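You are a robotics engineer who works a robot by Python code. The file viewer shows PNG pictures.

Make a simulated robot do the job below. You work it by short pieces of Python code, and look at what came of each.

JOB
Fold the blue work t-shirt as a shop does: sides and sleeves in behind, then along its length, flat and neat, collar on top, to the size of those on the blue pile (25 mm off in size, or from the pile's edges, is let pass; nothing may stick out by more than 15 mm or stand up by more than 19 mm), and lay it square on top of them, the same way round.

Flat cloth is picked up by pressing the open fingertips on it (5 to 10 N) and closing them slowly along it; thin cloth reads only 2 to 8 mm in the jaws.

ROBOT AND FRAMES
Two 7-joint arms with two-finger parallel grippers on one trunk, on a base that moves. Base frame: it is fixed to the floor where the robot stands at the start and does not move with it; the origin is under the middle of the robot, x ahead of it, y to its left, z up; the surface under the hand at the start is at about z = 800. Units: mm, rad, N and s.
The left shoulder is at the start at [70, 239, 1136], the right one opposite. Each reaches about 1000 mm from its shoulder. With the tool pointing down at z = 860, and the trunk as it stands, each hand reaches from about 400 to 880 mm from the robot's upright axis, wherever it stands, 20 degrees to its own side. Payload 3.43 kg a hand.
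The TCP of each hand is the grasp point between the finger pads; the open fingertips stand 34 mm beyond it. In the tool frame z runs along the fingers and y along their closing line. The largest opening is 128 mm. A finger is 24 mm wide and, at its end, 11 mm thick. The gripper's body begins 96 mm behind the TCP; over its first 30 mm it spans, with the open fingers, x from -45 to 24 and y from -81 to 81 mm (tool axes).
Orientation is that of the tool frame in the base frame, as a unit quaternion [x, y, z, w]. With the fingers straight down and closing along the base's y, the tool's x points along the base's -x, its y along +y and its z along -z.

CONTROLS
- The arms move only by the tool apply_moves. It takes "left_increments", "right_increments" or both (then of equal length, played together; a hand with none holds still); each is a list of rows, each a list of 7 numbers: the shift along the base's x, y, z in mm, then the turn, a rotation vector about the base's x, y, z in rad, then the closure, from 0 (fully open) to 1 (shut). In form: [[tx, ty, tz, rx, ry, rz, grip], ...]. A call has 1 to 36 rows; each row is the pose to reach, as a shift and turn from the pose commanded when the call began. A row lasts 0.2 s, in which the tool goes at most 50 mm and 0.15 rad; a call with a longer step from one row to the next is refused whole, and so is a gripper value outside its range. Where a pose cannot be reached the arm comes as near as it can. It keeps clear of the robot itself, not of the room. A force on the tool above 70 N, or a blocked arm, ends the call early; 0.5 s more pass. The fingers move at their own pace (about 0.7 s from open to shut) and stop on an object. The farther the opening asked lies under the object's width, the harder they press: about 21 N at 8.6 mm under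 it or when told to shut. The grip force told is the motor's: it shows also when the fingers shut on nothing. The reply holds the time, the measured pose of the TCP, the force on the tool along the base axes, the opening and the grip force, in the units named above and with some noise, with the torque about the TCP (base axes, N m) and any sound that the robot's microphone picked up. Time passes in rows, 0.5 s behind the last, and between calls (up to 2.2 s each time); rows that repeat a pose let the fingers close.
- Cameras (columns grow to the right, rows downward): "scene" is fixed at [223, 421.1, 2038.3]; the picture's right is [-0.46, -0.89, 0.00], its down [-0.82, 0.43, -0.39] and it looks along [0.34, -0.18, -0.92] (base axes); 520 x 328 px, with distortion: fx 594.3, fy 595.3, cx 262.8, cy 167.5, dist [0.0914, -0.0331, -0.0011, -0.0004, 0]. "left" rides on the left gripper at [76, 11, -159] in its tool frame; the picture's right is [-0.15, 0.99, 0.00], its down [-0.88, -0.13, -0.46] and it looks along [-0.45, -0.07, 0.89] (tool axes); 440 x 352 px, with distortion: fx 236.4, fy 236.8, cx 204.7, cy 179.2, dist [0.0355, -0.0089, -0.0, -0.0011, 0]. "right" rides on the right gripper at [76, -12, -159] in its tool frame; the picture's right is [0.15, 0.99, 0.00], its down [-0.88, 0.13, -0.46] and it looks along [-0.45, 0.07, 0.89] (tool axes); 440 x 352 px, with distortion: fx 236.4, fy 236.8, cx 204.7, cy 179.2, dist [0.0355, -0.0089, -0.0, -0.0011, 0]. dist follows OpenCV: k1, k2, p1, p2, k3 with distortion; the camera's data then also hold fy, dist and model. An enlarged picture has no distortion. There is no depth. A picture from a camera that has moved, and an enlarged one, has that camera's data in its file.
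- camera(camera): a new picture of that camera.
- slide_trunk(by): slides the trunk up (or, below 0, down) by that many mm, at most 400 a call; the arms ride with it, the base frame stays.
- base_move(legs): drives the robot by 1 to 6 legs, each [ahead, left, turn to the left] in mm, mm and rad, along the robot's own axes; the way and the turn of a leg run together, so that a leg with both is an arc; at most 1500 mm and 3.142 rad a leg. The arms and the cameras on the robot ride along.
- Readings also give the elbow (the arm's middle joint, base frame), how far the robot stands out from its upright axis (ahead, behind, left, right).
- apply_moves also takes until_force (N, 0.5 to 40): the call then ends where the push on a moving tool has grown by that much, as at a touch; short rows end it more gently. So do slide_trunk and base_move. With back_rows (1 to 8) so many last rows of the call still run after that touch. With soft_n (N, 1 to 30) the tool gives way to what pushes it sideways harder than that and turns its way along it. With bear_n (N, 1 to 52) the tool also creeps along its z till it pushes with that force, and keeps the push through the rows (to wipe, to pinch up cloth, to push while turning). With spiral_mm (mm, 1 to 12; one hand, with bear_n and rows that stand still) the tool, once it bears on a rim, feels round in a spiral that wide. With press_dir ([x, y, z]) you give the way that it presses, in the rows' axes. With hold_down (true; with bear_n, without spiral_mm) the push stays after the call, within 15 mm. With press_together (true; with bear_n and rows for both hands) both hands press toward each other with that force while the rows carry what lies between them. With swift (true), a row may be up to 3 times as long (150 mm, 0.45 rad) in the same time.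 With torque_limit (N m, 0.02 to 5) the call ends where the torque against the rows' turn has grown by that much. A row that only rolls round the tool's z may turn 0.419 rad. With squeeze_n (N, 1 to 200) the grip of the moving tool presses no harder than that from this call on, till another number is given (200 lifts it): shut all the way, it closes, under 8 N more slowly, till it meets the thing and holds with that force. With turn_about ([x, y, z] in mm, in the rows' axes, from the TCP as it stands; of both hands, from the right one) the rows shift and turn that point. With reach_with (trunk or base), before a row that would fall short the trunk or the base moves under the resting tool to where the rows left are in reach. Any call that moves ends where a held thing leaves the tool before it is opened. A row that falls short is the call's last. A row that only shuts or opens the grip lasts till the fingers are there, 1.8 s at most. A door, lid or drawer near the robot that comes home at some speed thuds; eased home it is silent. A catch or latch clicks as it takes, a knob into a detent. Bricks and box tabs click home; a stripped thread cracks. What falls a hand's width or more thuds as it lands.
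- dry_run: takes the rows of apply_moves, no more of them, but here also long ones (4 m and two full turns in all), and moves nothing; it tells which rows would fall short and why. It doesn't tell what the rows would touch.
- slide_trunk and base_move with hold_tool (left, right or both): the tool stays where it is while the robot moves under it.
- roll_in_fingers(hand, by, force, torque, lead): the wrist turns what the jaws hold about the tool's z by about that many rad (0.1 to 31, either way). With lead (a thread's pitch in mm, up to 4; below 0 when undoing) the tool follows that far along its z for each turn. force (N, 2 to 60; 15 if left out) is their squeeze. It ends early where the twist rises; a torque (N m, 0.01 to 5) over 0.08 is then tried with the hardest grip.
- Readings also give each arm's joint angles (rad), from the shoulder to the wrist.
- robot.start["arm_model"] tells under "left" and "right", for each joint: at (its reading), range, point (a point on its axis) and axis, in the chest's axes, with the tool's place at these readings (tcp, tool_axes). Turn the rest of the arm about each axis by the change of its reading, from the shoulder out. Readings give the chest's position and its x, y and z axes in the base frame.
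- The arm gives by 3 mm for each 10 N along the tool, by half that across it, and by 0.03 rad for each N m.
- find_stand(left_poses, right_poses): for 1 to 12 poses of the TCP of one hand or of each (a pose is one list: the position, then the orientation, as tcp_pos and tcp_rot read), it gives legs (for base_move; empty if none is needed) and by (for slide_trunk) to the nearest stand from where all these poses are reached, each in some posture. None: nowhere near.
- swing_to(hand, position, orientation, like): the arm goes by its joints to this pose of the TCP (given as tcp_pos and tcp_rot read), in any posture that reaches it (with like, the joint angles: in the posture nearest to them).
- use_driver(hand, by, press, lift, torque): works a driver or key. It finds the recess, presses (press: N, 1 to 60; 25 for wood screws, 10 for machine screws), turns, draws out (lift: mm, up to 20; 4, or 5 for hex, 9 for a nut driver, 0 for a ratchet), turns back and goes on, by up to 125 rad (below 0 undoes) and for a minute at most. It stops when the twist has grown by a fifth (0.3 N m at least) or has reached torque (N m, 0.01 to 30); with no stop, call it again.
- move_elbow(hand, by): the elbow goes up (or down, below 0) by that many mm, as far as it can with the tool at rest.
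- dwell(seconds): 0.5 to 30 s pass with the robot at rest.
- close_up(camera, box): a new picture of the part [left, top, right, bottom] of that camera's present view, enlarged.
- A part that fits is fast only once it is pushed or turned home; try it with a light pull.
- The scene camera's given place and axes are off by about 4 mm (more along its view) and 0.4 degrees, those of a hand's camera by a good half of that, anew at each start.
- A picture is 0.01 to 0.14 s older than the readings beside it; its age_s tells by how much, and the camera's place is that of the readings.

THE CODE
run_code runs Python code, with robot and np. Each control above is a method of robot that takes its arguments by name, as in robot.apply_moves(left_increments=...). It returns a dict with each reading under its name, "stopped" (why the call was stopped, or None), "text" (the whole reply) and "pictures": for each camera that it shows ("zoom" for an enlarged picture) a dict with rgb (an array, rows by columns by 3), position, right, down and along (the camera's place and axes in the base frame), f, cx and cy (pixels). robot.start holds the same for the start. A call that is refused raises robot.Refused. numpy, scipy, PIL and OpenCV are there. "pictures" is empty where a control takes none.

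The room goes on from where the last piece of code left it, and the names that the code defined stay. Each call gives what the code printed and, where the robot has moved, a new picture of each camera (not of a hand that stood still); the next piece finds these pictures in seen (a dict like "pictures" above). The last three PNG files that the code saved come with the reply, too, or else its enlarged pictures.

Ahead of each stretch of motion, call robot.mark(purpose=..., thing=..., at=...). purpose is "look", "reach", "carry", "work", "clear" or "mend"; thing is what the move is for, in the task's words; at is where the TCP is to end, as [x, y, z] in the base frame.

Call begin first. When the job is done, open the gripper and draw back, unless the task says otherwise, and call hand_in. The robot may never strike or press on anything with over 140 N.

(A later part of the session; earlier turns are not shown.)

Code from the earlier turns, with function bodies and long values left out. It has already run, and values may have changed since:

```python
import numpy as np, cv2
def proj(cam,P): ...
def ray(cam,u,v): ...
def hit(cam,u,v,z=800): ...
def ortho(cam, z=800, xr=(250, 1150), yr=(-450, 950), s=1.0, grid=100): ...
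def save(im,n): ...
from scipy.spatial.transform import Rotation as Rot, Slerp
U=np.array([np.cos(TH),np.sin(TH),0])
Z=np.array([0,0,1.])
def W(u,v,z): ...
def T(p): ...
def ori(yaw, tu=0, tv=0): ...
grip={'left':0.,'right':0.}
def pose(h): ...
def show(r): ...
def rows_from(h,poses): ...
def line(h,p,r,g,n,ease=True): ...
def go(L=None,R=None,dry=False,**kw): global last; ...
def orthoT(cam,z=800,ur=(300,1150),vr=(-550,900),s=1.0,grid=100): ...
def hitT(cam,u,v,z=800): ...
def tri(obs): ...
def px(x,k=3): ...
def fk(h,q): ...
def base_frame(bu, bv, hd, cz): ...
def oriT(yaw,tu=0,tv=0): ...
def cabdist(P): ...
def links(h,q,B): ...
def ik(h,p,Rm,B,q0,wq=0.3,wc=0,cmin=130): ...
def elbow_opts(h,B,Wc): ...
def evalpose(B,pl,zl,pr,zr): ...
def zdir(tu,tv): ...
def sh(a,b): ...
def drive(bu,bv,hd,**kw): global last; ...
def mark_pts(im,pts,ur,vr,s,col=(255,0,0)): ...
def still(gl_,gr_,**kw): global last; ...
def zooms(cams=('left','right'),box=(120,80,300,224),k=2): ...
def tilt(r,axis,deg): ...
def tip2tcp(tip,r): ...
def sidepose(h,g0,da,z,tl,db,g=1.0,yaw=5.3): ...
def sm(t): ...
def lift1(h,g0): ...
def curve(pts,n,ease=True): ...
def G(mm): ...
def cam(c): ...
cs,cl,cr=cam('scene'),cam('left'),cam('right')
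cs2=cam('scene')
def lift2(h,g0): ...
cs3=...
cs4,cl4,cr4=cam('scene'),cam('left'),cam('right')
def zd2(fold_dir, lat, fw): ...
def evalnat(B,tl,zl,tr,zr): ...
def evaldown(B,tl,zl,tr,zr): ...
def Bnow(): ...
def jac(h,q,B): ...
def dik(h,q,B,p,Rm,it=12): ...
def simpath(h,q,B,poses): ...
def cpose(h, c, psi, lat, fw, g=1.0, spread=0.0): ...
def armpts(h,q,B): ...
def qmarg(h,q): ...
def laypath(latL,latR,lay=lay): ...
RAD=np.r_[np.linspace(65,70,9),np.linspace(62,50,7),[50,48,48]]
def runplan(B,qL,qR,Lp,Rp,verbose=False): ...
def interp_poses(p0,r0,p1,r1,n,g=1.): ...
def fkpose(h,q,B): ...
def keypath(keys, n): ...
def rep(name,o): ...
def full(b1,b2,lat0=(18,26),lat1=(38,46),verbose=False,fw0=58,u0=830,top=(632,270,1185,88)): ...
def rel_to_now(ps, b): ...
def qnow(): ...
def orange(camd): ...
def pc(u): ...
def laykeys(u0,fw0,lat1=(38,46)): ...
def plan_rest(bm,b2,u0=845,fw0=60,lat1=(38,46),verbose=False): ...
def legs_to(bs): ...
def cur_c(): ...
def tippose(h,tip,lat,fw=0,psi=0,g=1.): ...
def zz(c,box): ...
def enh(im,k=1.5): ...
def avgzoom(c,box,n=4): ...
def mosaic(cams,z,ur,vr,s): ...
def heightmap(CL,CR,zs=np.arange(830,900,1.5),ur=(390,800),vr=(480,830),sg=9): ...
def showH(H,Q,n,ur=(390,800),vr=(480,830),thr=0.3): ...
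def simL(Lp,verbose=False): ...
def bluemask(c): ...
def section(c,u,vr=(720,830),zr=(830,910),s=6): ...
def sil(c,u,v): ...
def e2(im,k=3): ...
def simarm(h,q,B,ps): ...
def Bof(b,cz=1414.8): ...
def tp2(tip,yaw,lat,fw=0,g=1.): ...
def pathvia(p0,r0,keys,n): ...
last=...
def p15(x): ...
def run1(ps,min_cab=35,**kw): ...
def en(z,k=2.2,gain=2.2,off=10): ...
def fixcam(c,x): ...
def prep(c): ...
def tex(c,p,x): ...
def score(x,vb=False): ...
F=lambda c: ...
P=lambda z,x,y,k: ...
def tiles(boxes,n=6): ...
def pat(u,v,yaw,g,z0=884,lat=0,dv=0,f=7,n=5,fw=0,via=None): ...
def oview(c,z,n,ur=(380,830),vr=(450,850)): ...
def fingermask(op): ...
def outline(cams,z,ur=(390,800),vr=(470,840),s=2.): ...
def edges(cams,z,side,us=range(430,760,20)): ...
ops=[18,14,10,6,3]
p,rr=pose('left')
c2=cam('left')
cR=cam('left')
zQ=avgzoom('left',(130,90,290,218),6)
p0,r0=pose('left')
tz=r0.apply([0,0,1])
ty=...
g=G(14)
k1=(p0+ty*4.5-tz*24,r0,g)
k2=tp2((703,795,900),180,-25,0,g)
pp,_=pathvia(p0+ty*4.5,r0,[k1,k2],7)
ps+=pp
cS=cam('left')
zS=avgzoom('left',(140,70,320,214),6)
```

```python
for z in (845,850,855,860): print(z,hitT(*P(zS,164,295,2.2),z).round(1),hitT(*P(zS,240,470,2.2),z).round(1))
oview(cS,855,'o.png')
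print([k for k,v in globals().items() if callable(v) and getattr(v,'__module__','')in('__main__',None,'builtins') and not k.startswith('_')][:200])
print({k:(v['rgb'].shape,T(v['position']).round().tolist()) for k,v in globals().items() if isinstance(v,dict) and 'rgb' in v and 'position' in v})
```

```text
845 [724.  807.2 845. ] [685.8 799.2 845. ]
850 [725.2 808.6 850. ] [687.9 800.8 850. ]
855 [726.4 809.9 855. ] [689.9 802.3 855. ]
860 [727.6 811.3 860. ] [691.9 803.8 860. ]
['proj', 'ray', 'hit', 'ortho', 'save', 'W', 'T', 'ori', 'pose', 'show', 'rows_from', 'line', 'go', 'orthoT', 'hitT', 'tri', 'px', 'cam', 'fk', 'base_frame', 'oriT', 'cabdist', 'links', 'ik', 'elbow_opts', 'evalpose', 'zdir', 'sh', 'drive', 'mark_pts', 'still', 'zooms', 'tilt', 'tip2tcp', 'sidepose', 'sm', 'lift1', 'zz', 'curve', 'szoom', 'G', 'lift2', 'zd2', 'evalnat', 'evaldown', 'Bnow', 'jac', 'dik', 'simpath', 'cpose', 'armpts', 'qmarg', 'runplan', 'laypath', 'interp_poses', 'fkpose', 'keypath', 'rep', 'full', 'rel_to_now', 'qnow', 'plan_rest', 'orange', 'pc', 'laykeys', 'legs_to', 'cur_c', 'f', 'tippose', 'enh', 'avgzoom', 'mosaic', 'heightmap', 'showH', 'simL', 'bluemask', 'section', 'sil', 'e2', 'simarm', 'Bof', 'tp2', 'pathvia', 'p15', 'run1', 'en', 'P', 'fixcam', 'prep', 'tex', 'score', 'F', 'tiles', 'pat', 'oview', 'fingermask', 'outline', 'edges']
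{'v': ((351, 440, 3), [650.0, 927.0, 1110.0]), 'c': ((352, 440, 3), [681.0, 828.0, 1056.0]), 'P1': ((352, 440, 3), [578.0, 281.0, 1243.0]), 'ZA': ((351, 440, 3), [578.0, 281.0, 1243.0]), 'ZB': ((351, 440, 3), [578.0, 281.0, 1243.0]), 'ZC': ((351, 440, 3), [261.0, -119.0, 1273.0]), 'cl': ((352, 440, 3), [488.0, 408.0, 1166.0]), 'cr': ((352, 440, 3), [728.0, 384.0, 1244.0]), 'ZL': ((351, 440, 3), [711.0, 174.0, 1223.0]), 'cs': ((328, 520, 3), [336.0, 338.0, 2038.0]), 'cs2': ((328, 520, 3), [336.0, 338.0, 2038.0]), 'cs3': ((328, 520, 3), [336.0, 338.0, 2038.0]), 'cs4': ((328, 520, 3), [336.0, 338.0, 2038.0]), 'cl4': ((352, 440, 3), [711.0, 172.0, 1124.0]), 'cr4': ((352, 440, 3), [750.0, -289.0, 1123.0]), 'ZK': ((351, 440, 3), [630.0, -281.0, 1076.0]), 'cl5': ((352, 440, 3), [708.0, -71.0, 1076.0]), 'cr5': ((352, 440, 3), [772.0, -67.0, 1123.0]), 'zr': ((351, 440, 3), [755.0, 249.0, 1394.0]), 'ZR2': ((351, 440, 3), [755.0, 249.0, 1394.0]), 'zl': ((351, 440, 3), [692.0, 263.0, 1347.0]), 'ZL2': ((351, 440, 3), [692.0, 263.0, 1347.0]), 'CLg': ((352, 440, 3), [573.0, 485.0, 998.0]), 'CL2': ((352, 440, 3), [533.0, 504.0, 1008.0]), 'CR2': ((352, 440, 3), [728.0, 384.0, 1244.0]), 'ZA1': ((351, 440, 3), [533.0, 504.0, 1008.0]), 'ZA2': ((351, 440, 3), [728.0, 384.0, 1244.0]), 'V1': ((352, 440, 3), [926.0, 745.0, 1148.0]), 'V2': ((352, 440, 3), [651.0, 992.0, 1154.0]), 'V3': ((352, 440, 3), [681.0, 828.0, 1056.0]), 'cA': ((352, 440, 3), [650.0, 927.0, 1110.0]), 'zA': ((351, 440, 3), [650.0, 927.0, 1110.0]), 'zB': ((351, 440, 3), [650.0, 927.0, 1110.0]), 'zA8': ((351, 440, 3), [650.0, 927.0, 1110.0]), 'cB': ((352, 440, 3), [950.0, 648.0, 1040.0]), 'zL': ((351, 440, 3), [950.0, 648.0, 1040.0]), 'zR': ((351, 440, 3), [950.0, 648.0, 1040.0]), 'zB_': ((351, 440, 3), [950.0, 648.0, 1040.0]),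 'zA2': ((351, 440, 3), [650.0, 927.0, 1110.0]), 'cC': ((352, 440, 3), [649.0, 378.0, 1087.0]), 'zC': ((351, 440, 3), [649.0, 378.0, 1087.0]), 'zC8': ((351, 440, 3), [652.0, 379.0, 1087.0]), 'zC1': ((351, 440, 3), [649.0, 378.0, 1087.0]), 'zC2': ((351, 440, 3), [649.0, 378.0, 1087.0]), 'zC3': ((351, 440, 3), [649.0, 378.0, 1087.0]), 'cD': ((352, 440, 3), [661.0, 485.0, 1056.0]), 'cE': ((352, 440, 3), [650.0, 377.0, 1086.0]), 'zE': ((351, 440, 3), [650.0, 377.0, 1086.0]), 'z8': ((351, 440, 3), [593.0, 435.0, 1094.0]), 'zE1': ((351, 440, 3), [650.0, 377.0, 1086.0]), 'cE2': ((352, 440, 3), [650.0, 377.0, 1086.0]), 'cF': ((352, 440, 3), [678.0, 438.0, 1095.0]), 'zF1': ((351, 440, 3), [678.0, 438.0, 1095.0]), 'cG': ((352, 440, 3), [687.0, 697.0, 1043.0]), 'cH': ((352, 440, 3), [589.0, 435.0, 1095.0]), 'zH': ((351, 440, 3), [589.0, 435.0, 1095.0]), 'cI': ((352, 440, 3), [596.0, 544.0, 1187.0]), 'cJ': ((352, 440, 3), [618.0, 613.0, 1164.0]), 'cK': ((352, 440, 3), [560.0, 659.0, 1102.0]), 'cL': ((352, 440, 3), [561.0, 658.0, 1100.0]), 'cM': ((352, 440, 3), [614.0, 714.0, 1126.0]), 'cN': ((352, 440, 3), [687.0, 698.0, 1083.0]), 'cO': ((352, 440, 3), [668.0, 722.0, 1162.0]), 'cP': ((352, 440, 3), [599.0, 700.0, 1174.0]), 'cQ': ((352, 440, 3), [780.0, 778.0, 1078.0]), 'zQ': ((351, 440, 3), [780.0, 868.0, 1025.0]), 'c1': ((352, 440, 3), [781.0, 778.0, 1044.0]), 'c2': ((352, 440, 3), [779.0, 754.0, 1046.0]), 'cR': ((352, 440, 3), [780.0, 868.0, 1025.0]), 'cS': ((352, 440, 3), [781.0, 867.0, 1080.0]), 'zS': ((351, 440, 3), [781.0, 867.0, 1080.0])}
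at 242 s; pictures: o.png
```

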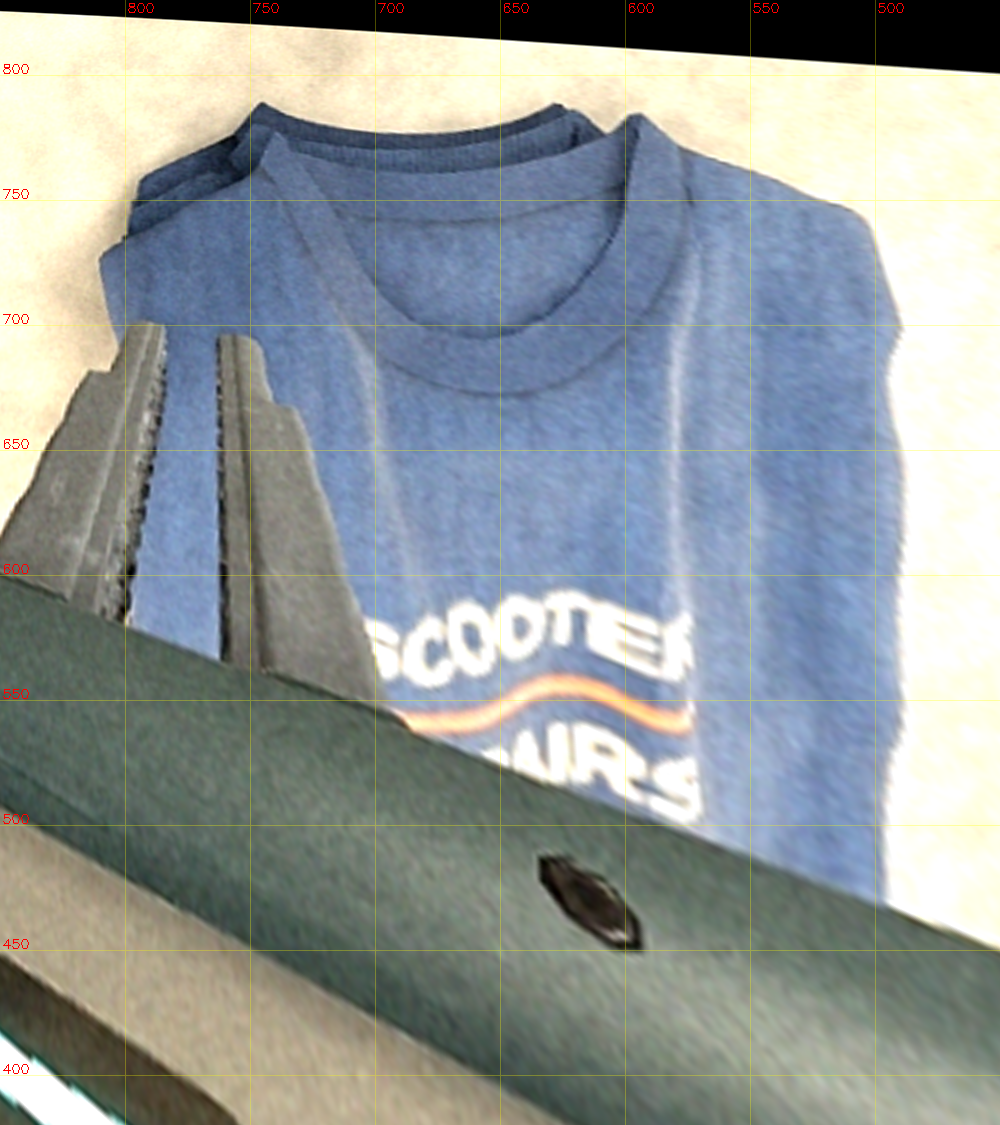

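```python
c0=robot.start['pictures']['scene']
ims=[orthoT(c,801,(300,1150),(-550,560),0.7,100) for c in (c0,cs,cs2,cs3,cs4)]
ims.append(np.zeros_like(ims[0]))
save(np.vstack([np.hstack(ims[:2]),np.hstack(ims[2:4]),np.hstack(ims[4:6])]),'s.png')
names=['ZL','ZK','cl4','cr4','cl5','cr5','zr','ZR2','zl','ZL2','cl','cr']
def lab(n):
    im=np.clip((globals()[n]['rgb'][:351].astype(np.float32)-15)*1.5,0,255).astype(np.uint8).copy(); cv2.putText(im,n,(5,20),0,0.7,(255,0,0),2); return im
save(np.vstack([np.hstack([lab(n) for n in names[i:i+3]]) for i in range(0,12,3)]),'h.png')
```

```text
at 242 s; pictures: s.png, h.png
```

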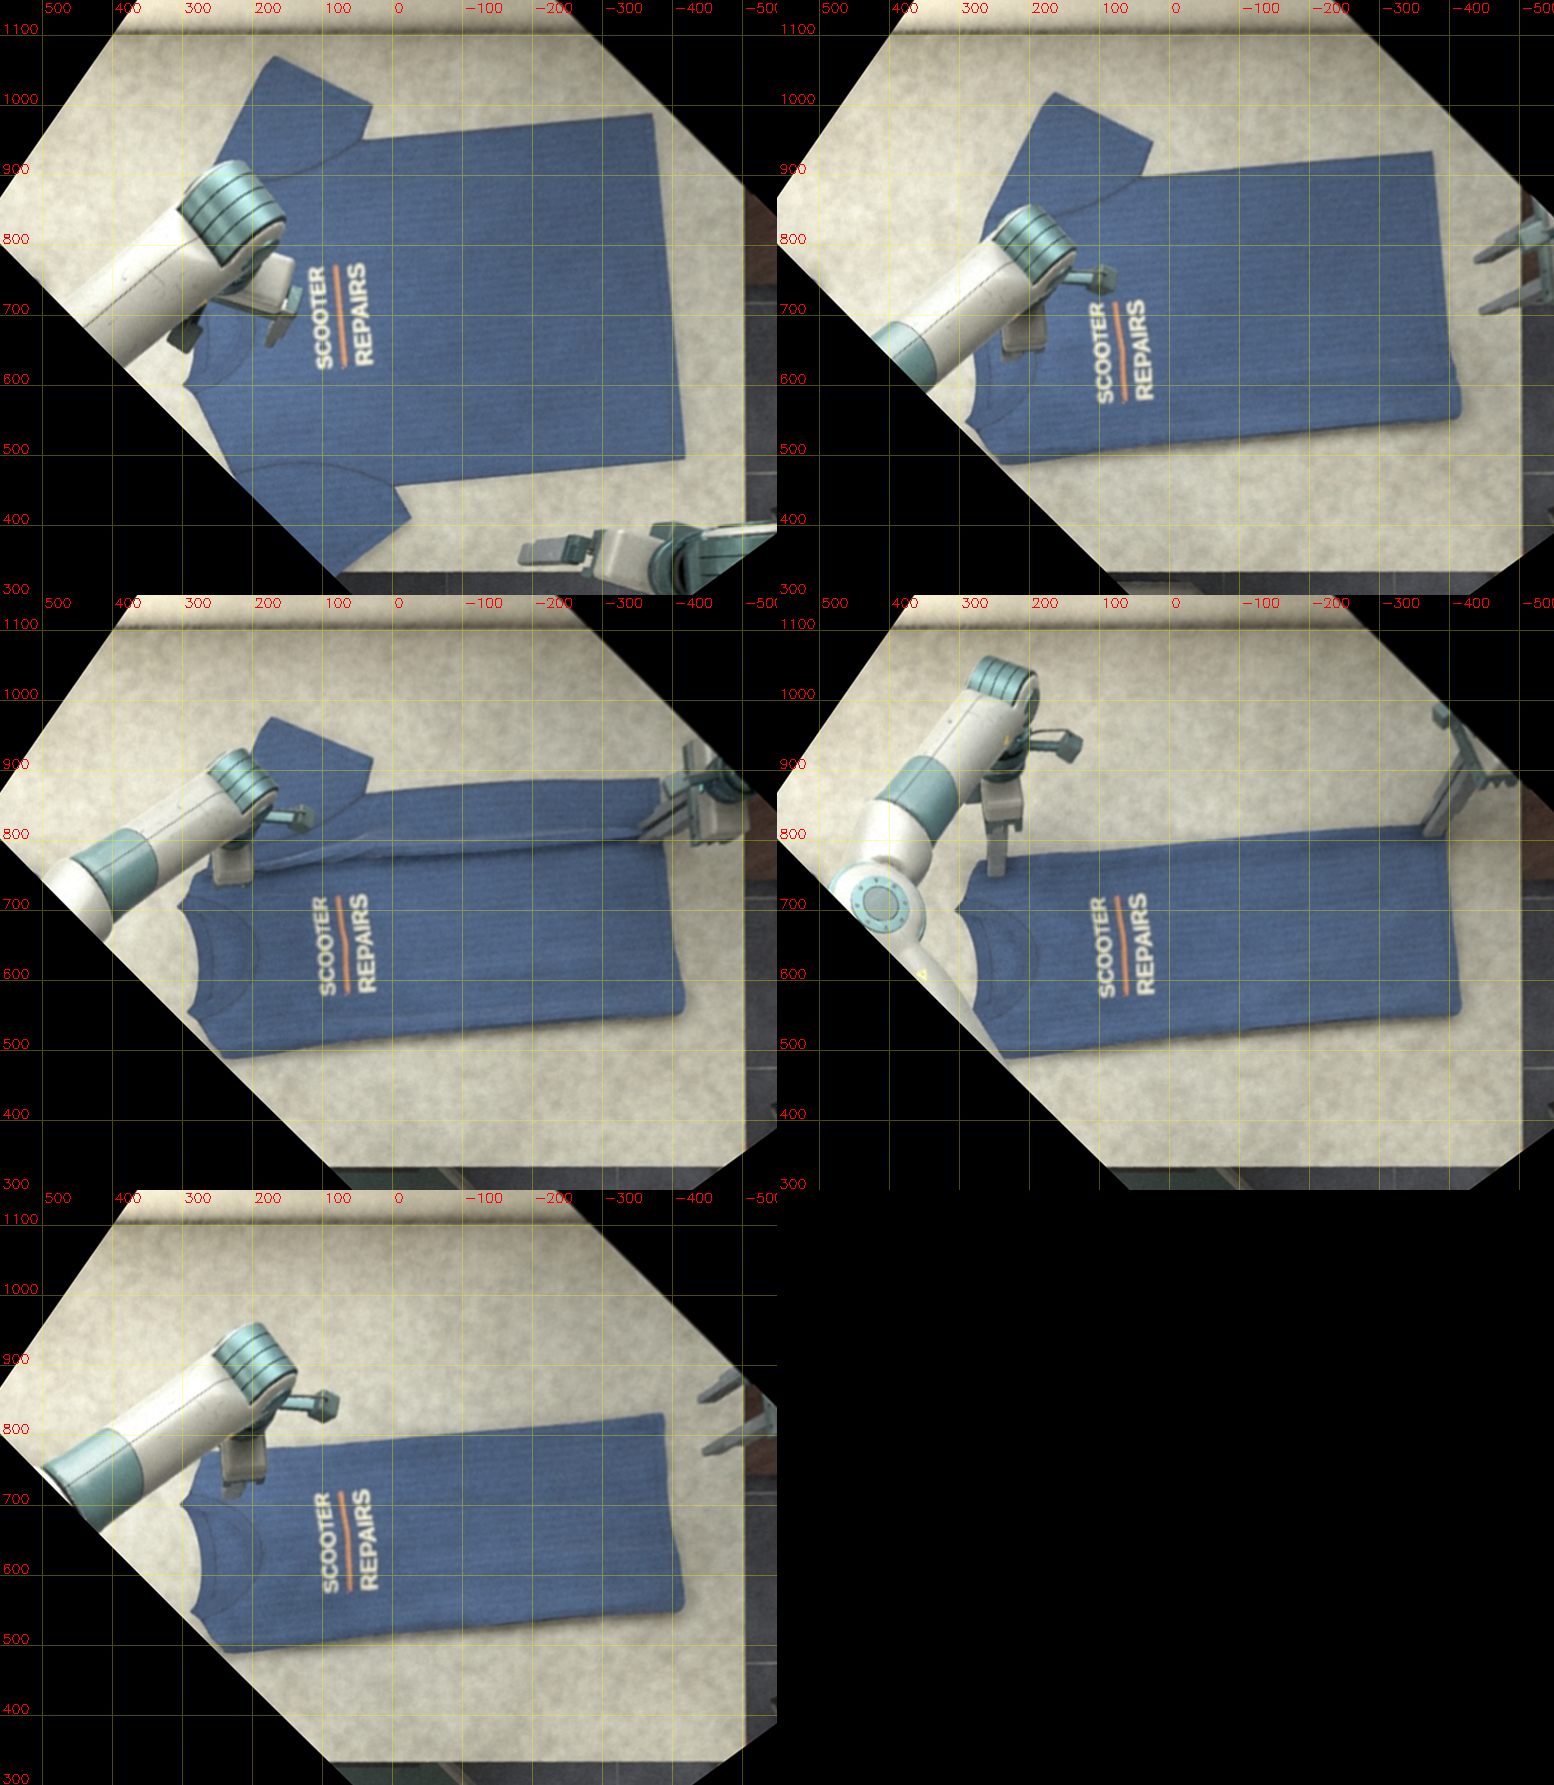

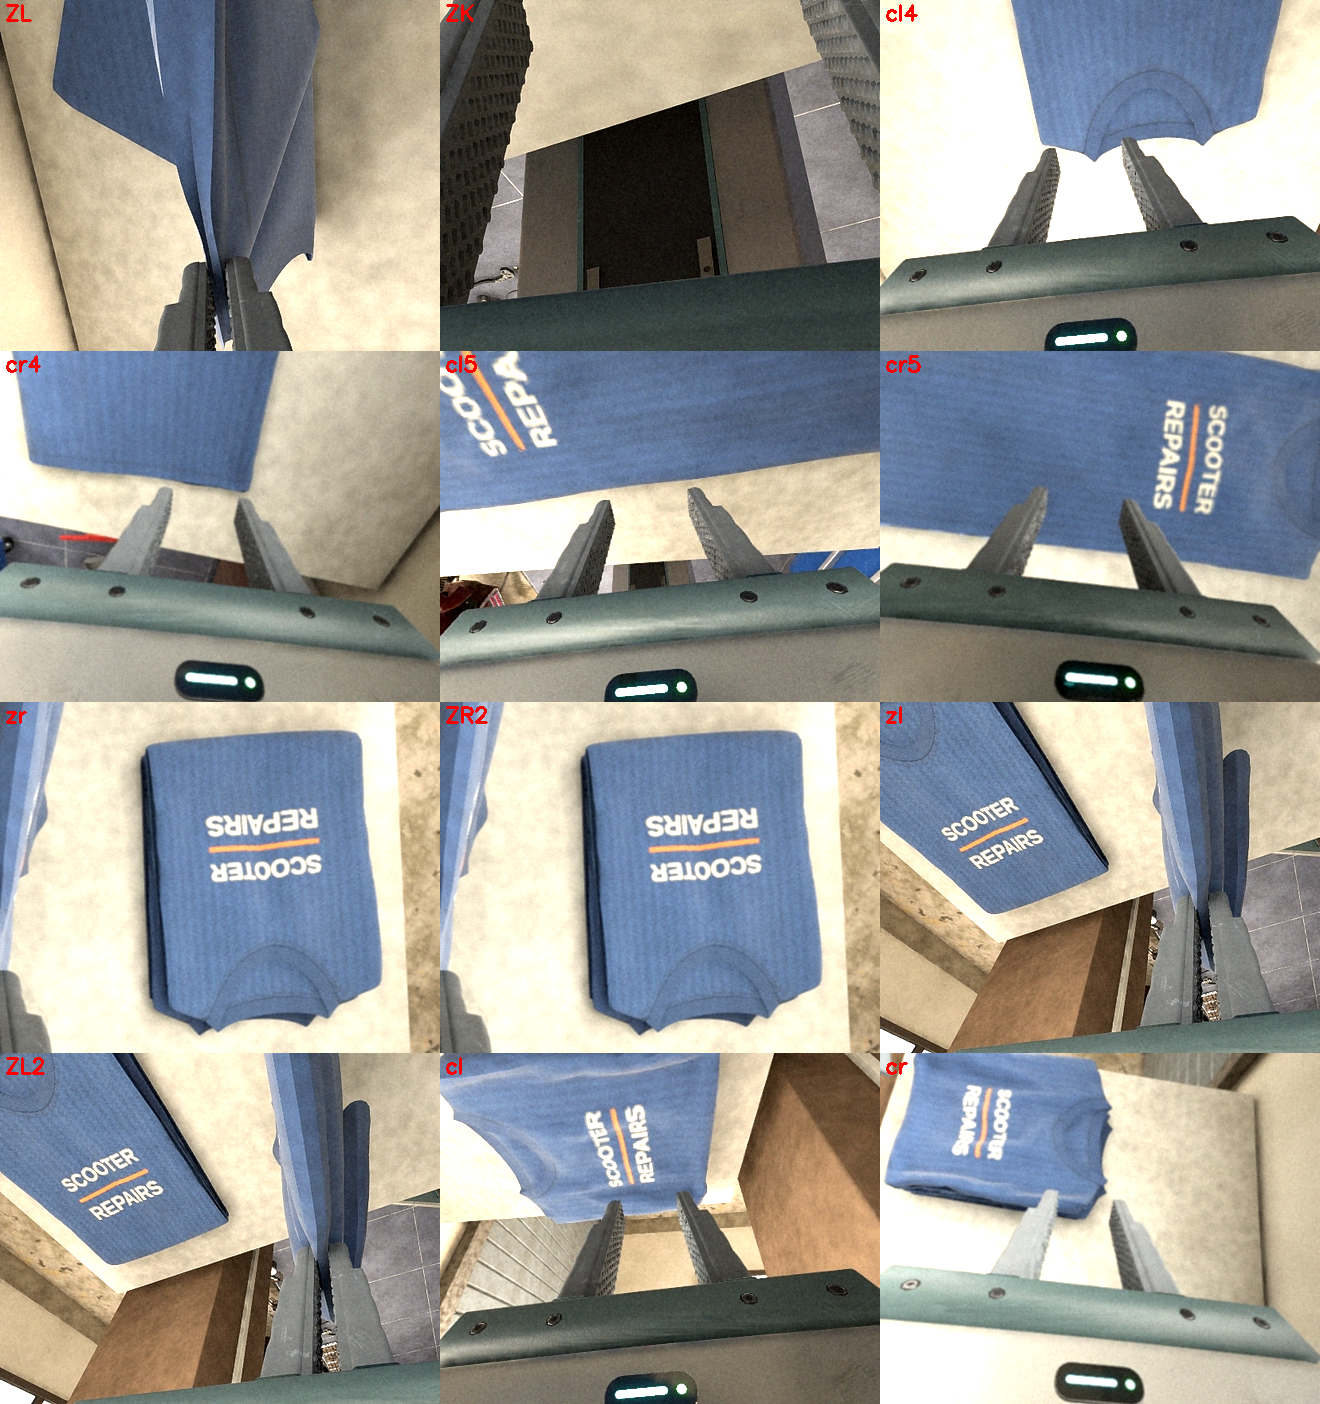

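```python
print(Bnow(), RAD)
print(pose('right')[1].apply([0,0,1]))
```

```text
(array([ 217.51385092,  180.28259666, 1412.6       ]), array([[ 0.85213436,  0.52330596,  0.00222142],
       [-0.52330596,  0.85213436,  0.00350361],
       [ 0.        , -0.0041    ,  1.        ]])) [65.    65.625 66.25  66.875 67.5   68.125 68.75  69.375 70.    62.
 60.    58.    56.    54.    52.    50.    50.    48.    48.   ]
[ 0.29046863  0.17926634 -0.93994231]
at 242 s; pictures: none, as the robot has not moved
```

```python
def fpose(E,lat,o,az=0):
    r=Rot.from_rotvec(Z*np.radians(az))*Rot.from_rotvec(U*np.radians(lat))*ori(180)
    ty=r.apply([0,1,0]); ty=ty if ty[2]>0 else -ty
    return (W(*E)+ty*o/2-34*r.apply([0,0,1]),r,G(o))
p0,r0=pose('left'); q0=qnow()[0]; B0=Bnow()
for dz in (0,-120,-200,-280):
  for lat,az in [(-45,0),(-45,20),(-55,0),(-55,20),(-55,35),(-65,20),(-65,35)]:
    B=(B0[0]+np.array([0,0,dz]),B0[1]); q=q0
    for t in np.linspace(0,1,8)[1:]:
        o,q=simarm('left',q,(B0[0]+np.array([0,0,dz*t]),B0[1]),[(p0,r0,0)])
    a=fpose((690,830,885),lat,60,az); b=fpose((690,822,857),lat,60,az); c=fpose((690,750,857),lat,60,az)
    ps=interp_poses(p0,r0,a[0],a[1],10)+interp_poses(a[0],a[1],b[0],b[1],2)+interp_poses(b[0],b[1],c[0],c[1],4)
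    o,q=simarm('left',q,B,ps); print(dz,lat,az,'cab %.0f qm %.2f err %.1f'%(o[:,0].min(),o[:,1].min(),o[:,2].max()),np.round(q,2),T(a[1].apply([0,0,1])).round(2))
```

```text
0 -45 0 cab 150 qm 0.03 err 33.4 [-0.1   1.09 -2.51  0.06  1.39  1.84 -1.18] [ 0.   -0.71 -0.71]
0 -45 20 cab 172 qm 0.35 err 0.2 [ 0.25  1.48 -2.19  1.04  0.96  1.32 -1.41] [ 0.24 -0.66 -0.71]
0 -55 0 cab 143 qm 0.03 err 70.2 [-0.02  1.12 -2.54  0.23  1.39  1.93 -1.29] [ 0.   -0.82 -0.57]
0 -55 20 cab 123 qm 0.03 err 46.8 [ 0.2   1.26 -2.54  0.75  1.35  1.74 -1.38] [ 0.28 -0.77 -0.57]
0 -55 35 cab 148 qm 0.22 err 0.1 [ 0.07  1.37 -2.2   1.    1.33  1.56 -1.38] [ 0.47 -0.67 -0.57]
0 -65 20 cab 114 qm 0.03 err 67.2 [-0.21  1.07 -2.31  0.27  1.63  1.97 -1.12] [ 0.31 -0.85 -0.42]
0 -65 35 cab 99 qm 0.03 err 43.3 [ 0.03  1.15 -2.53  0.72  1.75  1.92 -1.27] [ 0.52 -0.74 -0.42]
-120 -45 0 cab 168 qm 0.17 err 0.1 [ 0.58  1.77 -2.1   1.15  0.28  1.32 -1.27] [ 0.   -0.71 -0.71]
-120 -45 20 cab 159 qm 0.05 err 0.1 [ 0.58  1.84 -2.18  1.32  0.56  1.17 -1.24] [ 0.24 -0.66 -0.71]
-120 -55 0 cab 155 qm 0.03 err 11.2 [-1.12  1.59 -0.76  0.89  0.64  1.69 -1.42] [ 0.   -0.82 -0.57]
-120 -55 20 cab 166 qm 0.03 err 0.8 [ 0.53  1.68 -2.38  1.13  0.83  1.52 -1.35] [ 0.28 -0.77 -0.57]
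-120 -55 35 cab 162 qm 0.03 err 0.1 [ 0.42  1.72 -2.33  1.31  1.05  1.44 -1.38] [ 0.47 -0.67 -0.57]
-120 -65 20 cab 59 qm 0.03 err 11.2 [-1.12  0.91  0.76  0.9  -0.49  1.62 -0.6 ] [ 0.31 -0.85 -0.42]
-120 -65 35 cab 156 qm 0.03 err 2.1 [-0.47  1.55 -1.65  1.15  1.25  1.77 -1.4 ] [ 0.52 -0.74 -0.42]
-200 -45 0 cab 157 qm 0.35 err 0.2 [ 0.46  1.94 -1.89  1.27  0.19  1.35 -1.18] [ 0.   -0.71 -0.71]
-200 -45 20 cab 142 qm 0.35 err 0.2 [ 0.53  2.02 -2.01  1.42  0.41  1.17 -1.1 ] [ 0.24 -0.66 -0.71]
-200 -55 0 cab 160 qm 0.03 err 9.7 [ 0.56  1.82 -2.08  1.06  0.31  1.61 -1.25] [ 0.   -0.82 -0.57]
-200 -55 20 cab 110 qm 0.03 err 0.1 [ 0.97  2.02 -2.24  1.27  0.26  1.34 -0.99] [ 0.28 -0.77 -0.57]
-200 -55 35 cab 122 qm 0.08 err 0.2 [ 0.73  2.03 -2.25  1.44  0.65  1.23 -1.13] [ 0.47 -0.67 -0.57]
-200 -65 20 cab 63 qm 0.03 err 0.2 [ 1.56  2.15 -2.31  1.09 -0.12  1.53 -0.7 ] [ 0.31 -0.85 -0.42]
-200 -65 35 cab 56 qm 0.03 err 0.0 [ 1.3   2.17 -2.38  1.31  0.28  1.28 -0.86] [ 0.52 -0.74 -0.42]
-280 -45 0 cab 148 qm 0.29 err 0.2 [ 0.41  2.08 -1.77  1.33  0.14  1.42 -1.11] [ 0.   -0.71 -0.71]
-280 -45 20 cab 127 qm 0.38 err 0.1 [ 0.48  2.17 -1.88  1.48  0.33  1.23 -0.99] [ 0.24 -0.66 -0.71]
-280 -55 0 cab 117 qm 0.03 err 1.7 [ 0.88  2.03 -1.94  1.15 -0.05  1.63 -0.93] [ 0.   -0.82 -0.57]
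-280 -55 20 cab 123 qm 0.28 err 0.0 [ 0.61  2.1  -2.02  1.35  0.4   1.43 -1.03] [ 0.28 -0.77 -0.57]
-280 -55 35 cab 100 qm 0.35 err 0.1 [ 0.66  2.19 -2.07  1.52  0.53  1.23 -0.98] [ 0.47 -0.67 -0.57]
-280 -65 20 cab 115 qm 0.03 err 0.1 [ 0.82  2.04 -2.19  1.21  0.42  1.61 -1.02] [ 0.31 -0.85 -0.42]
-280 -65 35 cab 95 qm 0.16 err 0.0 [ 0.81  2.14 -2.22  1.41  0.59  1.41 -1.02] [ 0.52 -0.74 -0.42]
at 242 s; pictures: none, as the robot has not moved
```

```python
a=fpose((690,828,866),-55,60,33); m=fpose((690,826,895),-42,60,18)
ps,tot=pathvia(p0,r0,[m,a],10); print(tot)
robot.mark(purpose='mend',thing='blue work t-shirt',at=[float(x) for x in a[0]])
r=run1(ps)
cT=cam('left'); print(T(cT['position'])); save(e2(cT['rgb']),'l.png')
zT=avgzoom('left',(120,70,320,230),6); save(en(zT,2.2,1.8,15),'a.png')
```

```text
5.146525865858035
cab 126 qm 0.11 err 0.9
every row is in reach
left uvz [684.1 839.  911.1] F [2.2 2.1 2.9] open 60.3 gf 0.0 elbow [ 498.  708. 1210.] q [-0.43  1.08 -2.02  0.16  1.6   1.78 -0.93]
right uvz [ 656.9 -170.5 1113.3] F [-0.5 -0.6 -0.1] open 46.2 gf 0.0 elbow [ 358. -441. 1416.] q [ 1.61  0.59 -1.84  2.07 -1.92  1.07  0.76]
t 244.6 stopped None base [152.6, 226.6, -0.256] chest z 1411.9
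tip [698.9 815.6 891.3]
[ 682.9208432   983.61245515 1013.8       ]
at 245 s; pictures: scene, left, l.png, a.png
```

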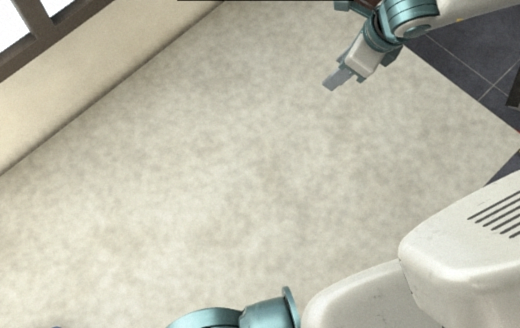

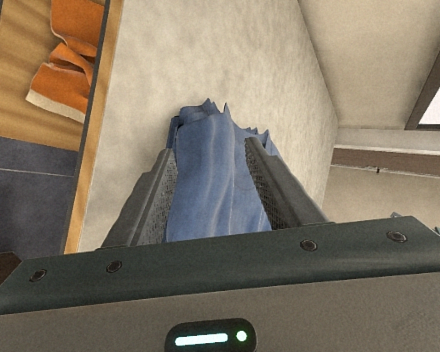

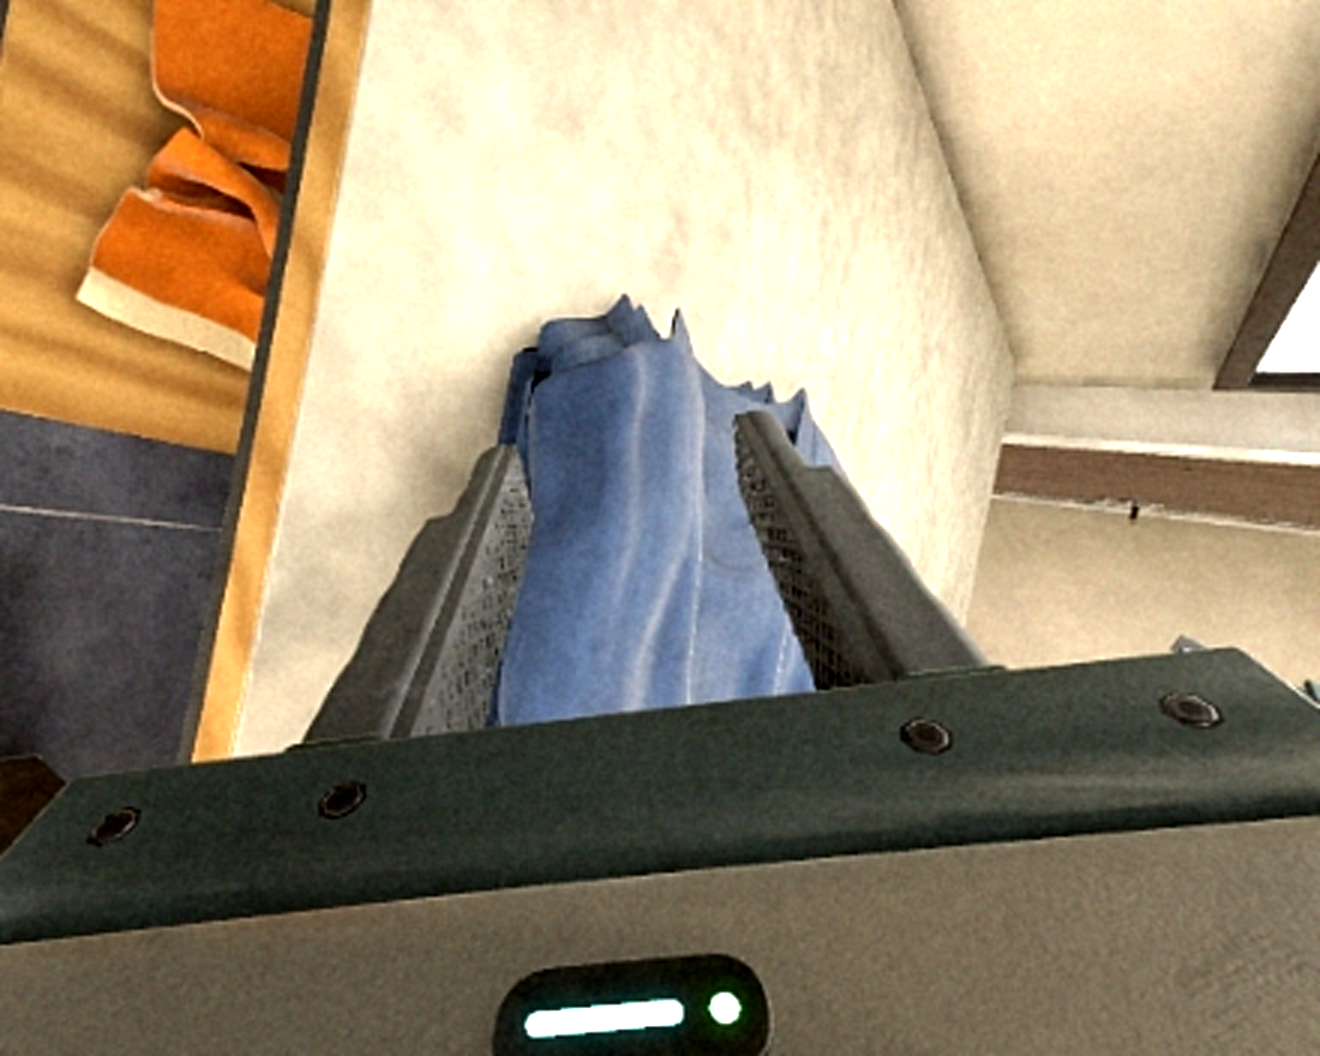

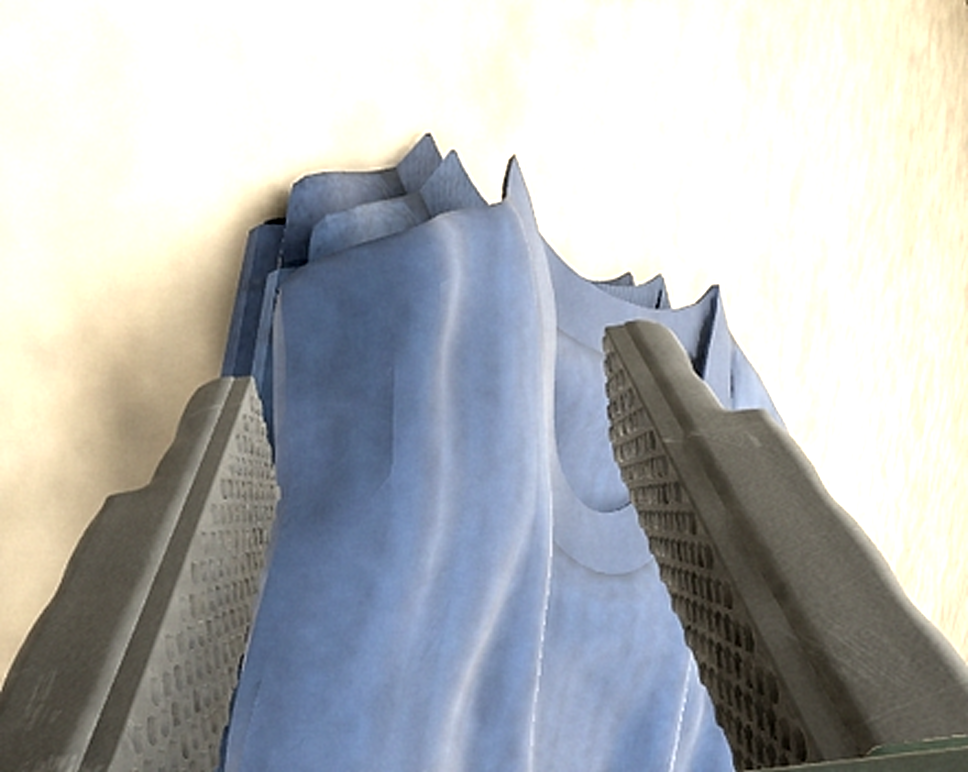

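```python
print('corner',tri([P(zT,281,290,2.2),P(zS,164,295,2.2)]))
print('neck',tri([P(zT,513,156,2.2),(F(cS),px(684),px(167))]))
for pt in [(276,350),(278,430),(279,490),(262,590),(243,660),(228,740)]:
    print(pt,[hitT(*P(zT,*pt,2.2),z).round().tolist() for z in (850,856,862)])
p,r_=pose('left'); ty=r_.apply([0,1,0]); ty=ty if ty[2]>0 else -ty
print('E',T(p+34*r_.apply([0,0,1])-ty*30))
# finger outline in the picture -> tool frame
c=F(zT); 
for pt in [(250,377),(222,378),(205,386),(186,405),(160,470),(108,497)]:
    d=ray(c,px(pt[0],2.2),px(pt[1],2.2)); o=r_.inv().apply(c['position']-p); dd=r_.inv().apply(d); t=(12-o[0])/dd[0]; print(pt,(o+t*dd).round(1))
```

```text
corner (array([722.5, 805.7, 840.3]), [0.4, 0.4])
neck (array([777.1, 734.1, 844.8]), [0.0, 0.0])
(276, 350) [[708.0, 814.0, 850.0], [707.0, 820.0, 856.0], [706.0, 827.0, 862.0]]
(278, 430) [[692.0, 809.0, 850.0], [692.0, 815.0, 856.0], [692.0, 822.0, 862.0]]
(279, 490) [[680.0, 805.0, 850.0], [680.0, 812.0, 856.0], [680.0, 818.0, 862.0]]
(262, 590) [[659.0, 804.0, 850.0], [660.0, 811.0, 856.0], [661.0, 818.0, 862.0]]
(243, 660) [[644.0, 806.0, 850.0], [646.0, 813.0, 856.0], [647.0, 819.0, 862.0]]
(228, 740) [[627.0, 806.0, 850.0], [629.0, 812.0, 856.0], [631.0, 819.0, 862.0]]
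E [689.50751067 830.34585679 866.91379744]
(250, 377) [ 12.  -30.1  33. ]
(222, 378) [ 12.  -35.4  34.6]
(205, 386) [ 12.  -38.   31.5]
(186, 405) [ 12.  -39.9  23. ]
(160, 470) [ 12.  -39.   -3.8]
(108, 497) [ 12.  -45.2 -11.2]
at 245 s; pictures: none, as the robot has not moved
```

```python
p0,r0=pose('left')
for az,lat in [(35,-54),(38,-53),(40,-52)]:
    keys=[fpose(E,lat,60,az) for E in [(692,821,847),(692,815,841),(692,808,845),(692,803,855),(692,790,858)]]
    ps=[]; pp,rr=p0,r0
    for k,n in zip(keys,[3,2,2,2,3]):
        sl=Slerp([0,1],Rot.concatenate([rr,k[1]])); ps+=[(pp+(k[0]-pp)*i/n,sl(i/n),k[2]) for i in range(1,n+1)]; pp,rr=k[0],k[1]
    o,q=simarm('left',qnow()[0],Bnow(),ps); print(az,lat,'cab %.0f qm %.2f err %.1f'%(o[:,0].min(),o[:,1].min(),o[:,2].max()),np.round(q,2))
    d=go(ps,dry=True)
    if 'every row' in d['text'] and o[:,2].max()<1.5 and o[:,1].min()>0.08: break
AZ,LAT=az,lat
robot.mark(purpose='mend',thing='blue work t-shirt',at=[float(x) for x in ps[-1][0]])
r=run1(ps)
cU=cam('left'); save(e2(cU['rgb']),'l.png')
zU=avgzoom('left',(120,70,320,230),6); save(en(zU,2.2,1.8,15),'a.png')
```

```text
35 -54 cab 118 qm 0.03 err 26.8 [-0.39  1.01 -2.05  0.06  1.63  1.76 -0.86]
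every row is in reach
38 -53 cab 117 qm 0.03 err 35.1 [-0.4   1.01 -2.06  0.06  1.66  1.74 -0.83]
every row is in reach
40 -52 cab 116 qm 0.03 err 41.5 [-0.4   1.   -2.07  0.06  1.69  1.72 -0.81]
every row is in reach
cab 116 qm 0.03 err 41.5
every row is in reach
left uvz [685.5 793.8 904.8] F [1.8 1.4 2.8] open 60.3 gf 0.1 elbow [ 594.  710. 1307.] q [-0.12  1.38 -2.02  0.96  1.36  1.53 -1.31]
right uvz [ 656.9 -170.7 1113.3] F [-0.1  0.1 -0.6] open 46.2 gf 0.2 elbow [ 358. -441. 1416.] q [ 1.6   0.59 -1.84  2.07 -1.92  1.07  0.76]
t 247.4 stopped None base [152.6, 226.6, -0.258] chest z 1412.8
tip [702.8 773.2 883.9]
at 253 s; pictures: scene, left, l.png, a.png
```

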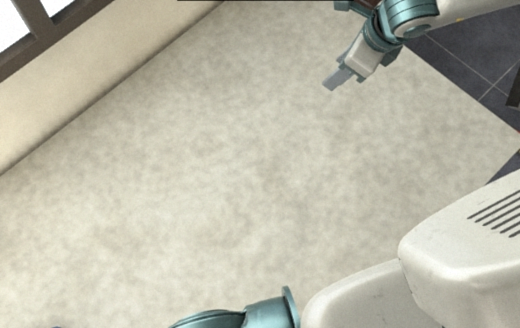

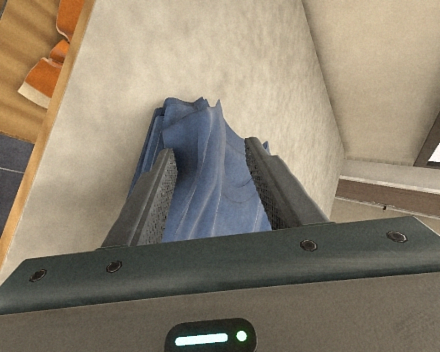

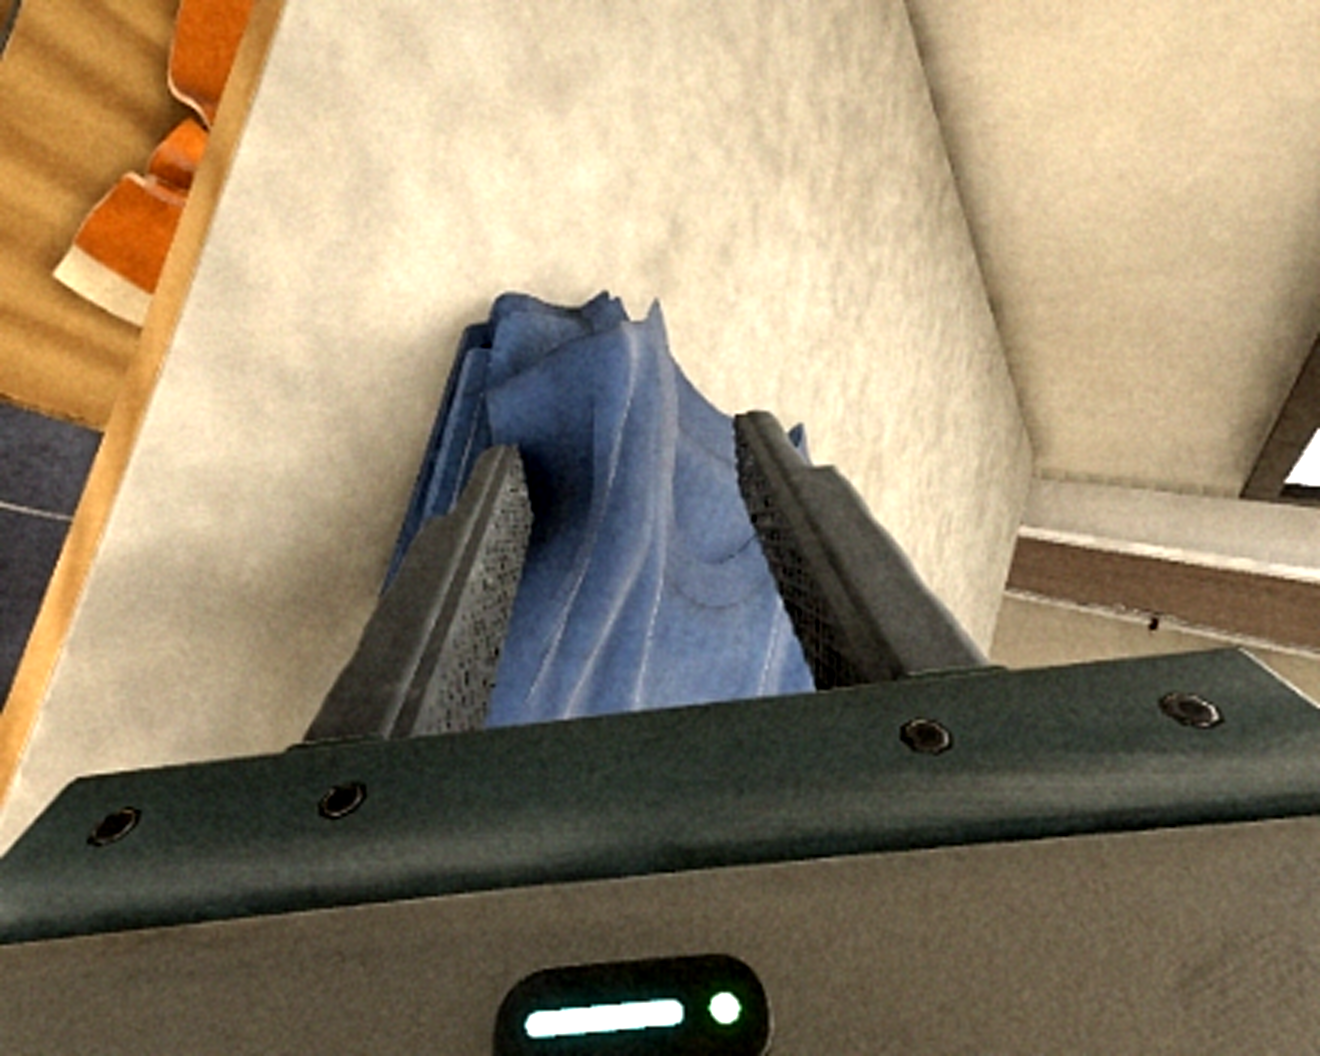

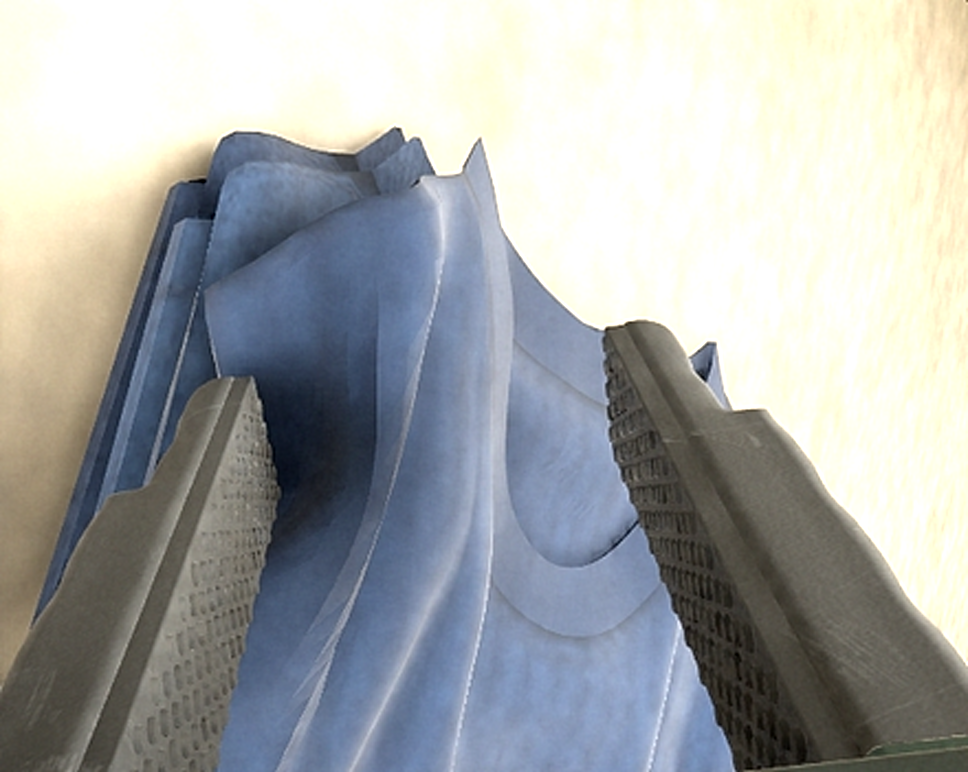

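```python
p0,r0=pose('left')
def seg(keys,ns,p0,r0):
    ps=[]; pp,rr=p0,r0
    for k,n in zip(keys,ns):
        sl=Slerp([0,1],Rot.concatenate([rr,k[1]])); ps+=[(pp+(k[0]-pp)*i/n,sl(i/n),k[2]) for i in range(1,n+1)]; pp,rr=k[0],k[1]
    return ps
ps=seg([fpose((692,783,854.5),-54,60,34),fpose((692,752,854.5),-56,60,30)],[3,7],p0,r0)
robot.mark(purpose='mend',thing='blue work t-shirt',at=[float(x) for x in ps[-1][0]])
r=run1(ps,until_force=12)
cU=cam('left'); save(e2(cU['rgb']),'l.png')
zU2=avgzoom('left',(110,70,310,230),6); save(en(zU2,2.2,1.8,15),'a.png')
p,r_=pose('left'); ty=r_.apply([0,1,0]); ty=ty if ty[2]>0 else -ty
print('E',T(p+34*r_.apply([0,0,1])-ty*30))
```

```text
cab 173 qm 0.40 err 0.0
every row is in reach
left uvz [686.1 761.9 898. ] F [1.2 2.3 3.3] open 60.3 gf 0.1 elbow [ 594.  705. 1290.] q [-0.08  1.35 -2.    0.88  1.23  1.59 -1.35]
right uvz [ 656.9 -170.6 1113.3] F [-0.   0.2 -0.6] open 46.2 gf 0.0 elbow [ 358. -441. 1417.] q [ 1.6   0.59 -1.84  2.07 -1.92  1.07  0.76]
t 256.5 stopped None base [152.6, 226.6, -0.258] chest z 1412.8
tip [700.3 737.6 878.9]
E [691.87395931 752.14893159 854.08787174]
at 262 s; pictures: scene, left, l.png, a.png
```

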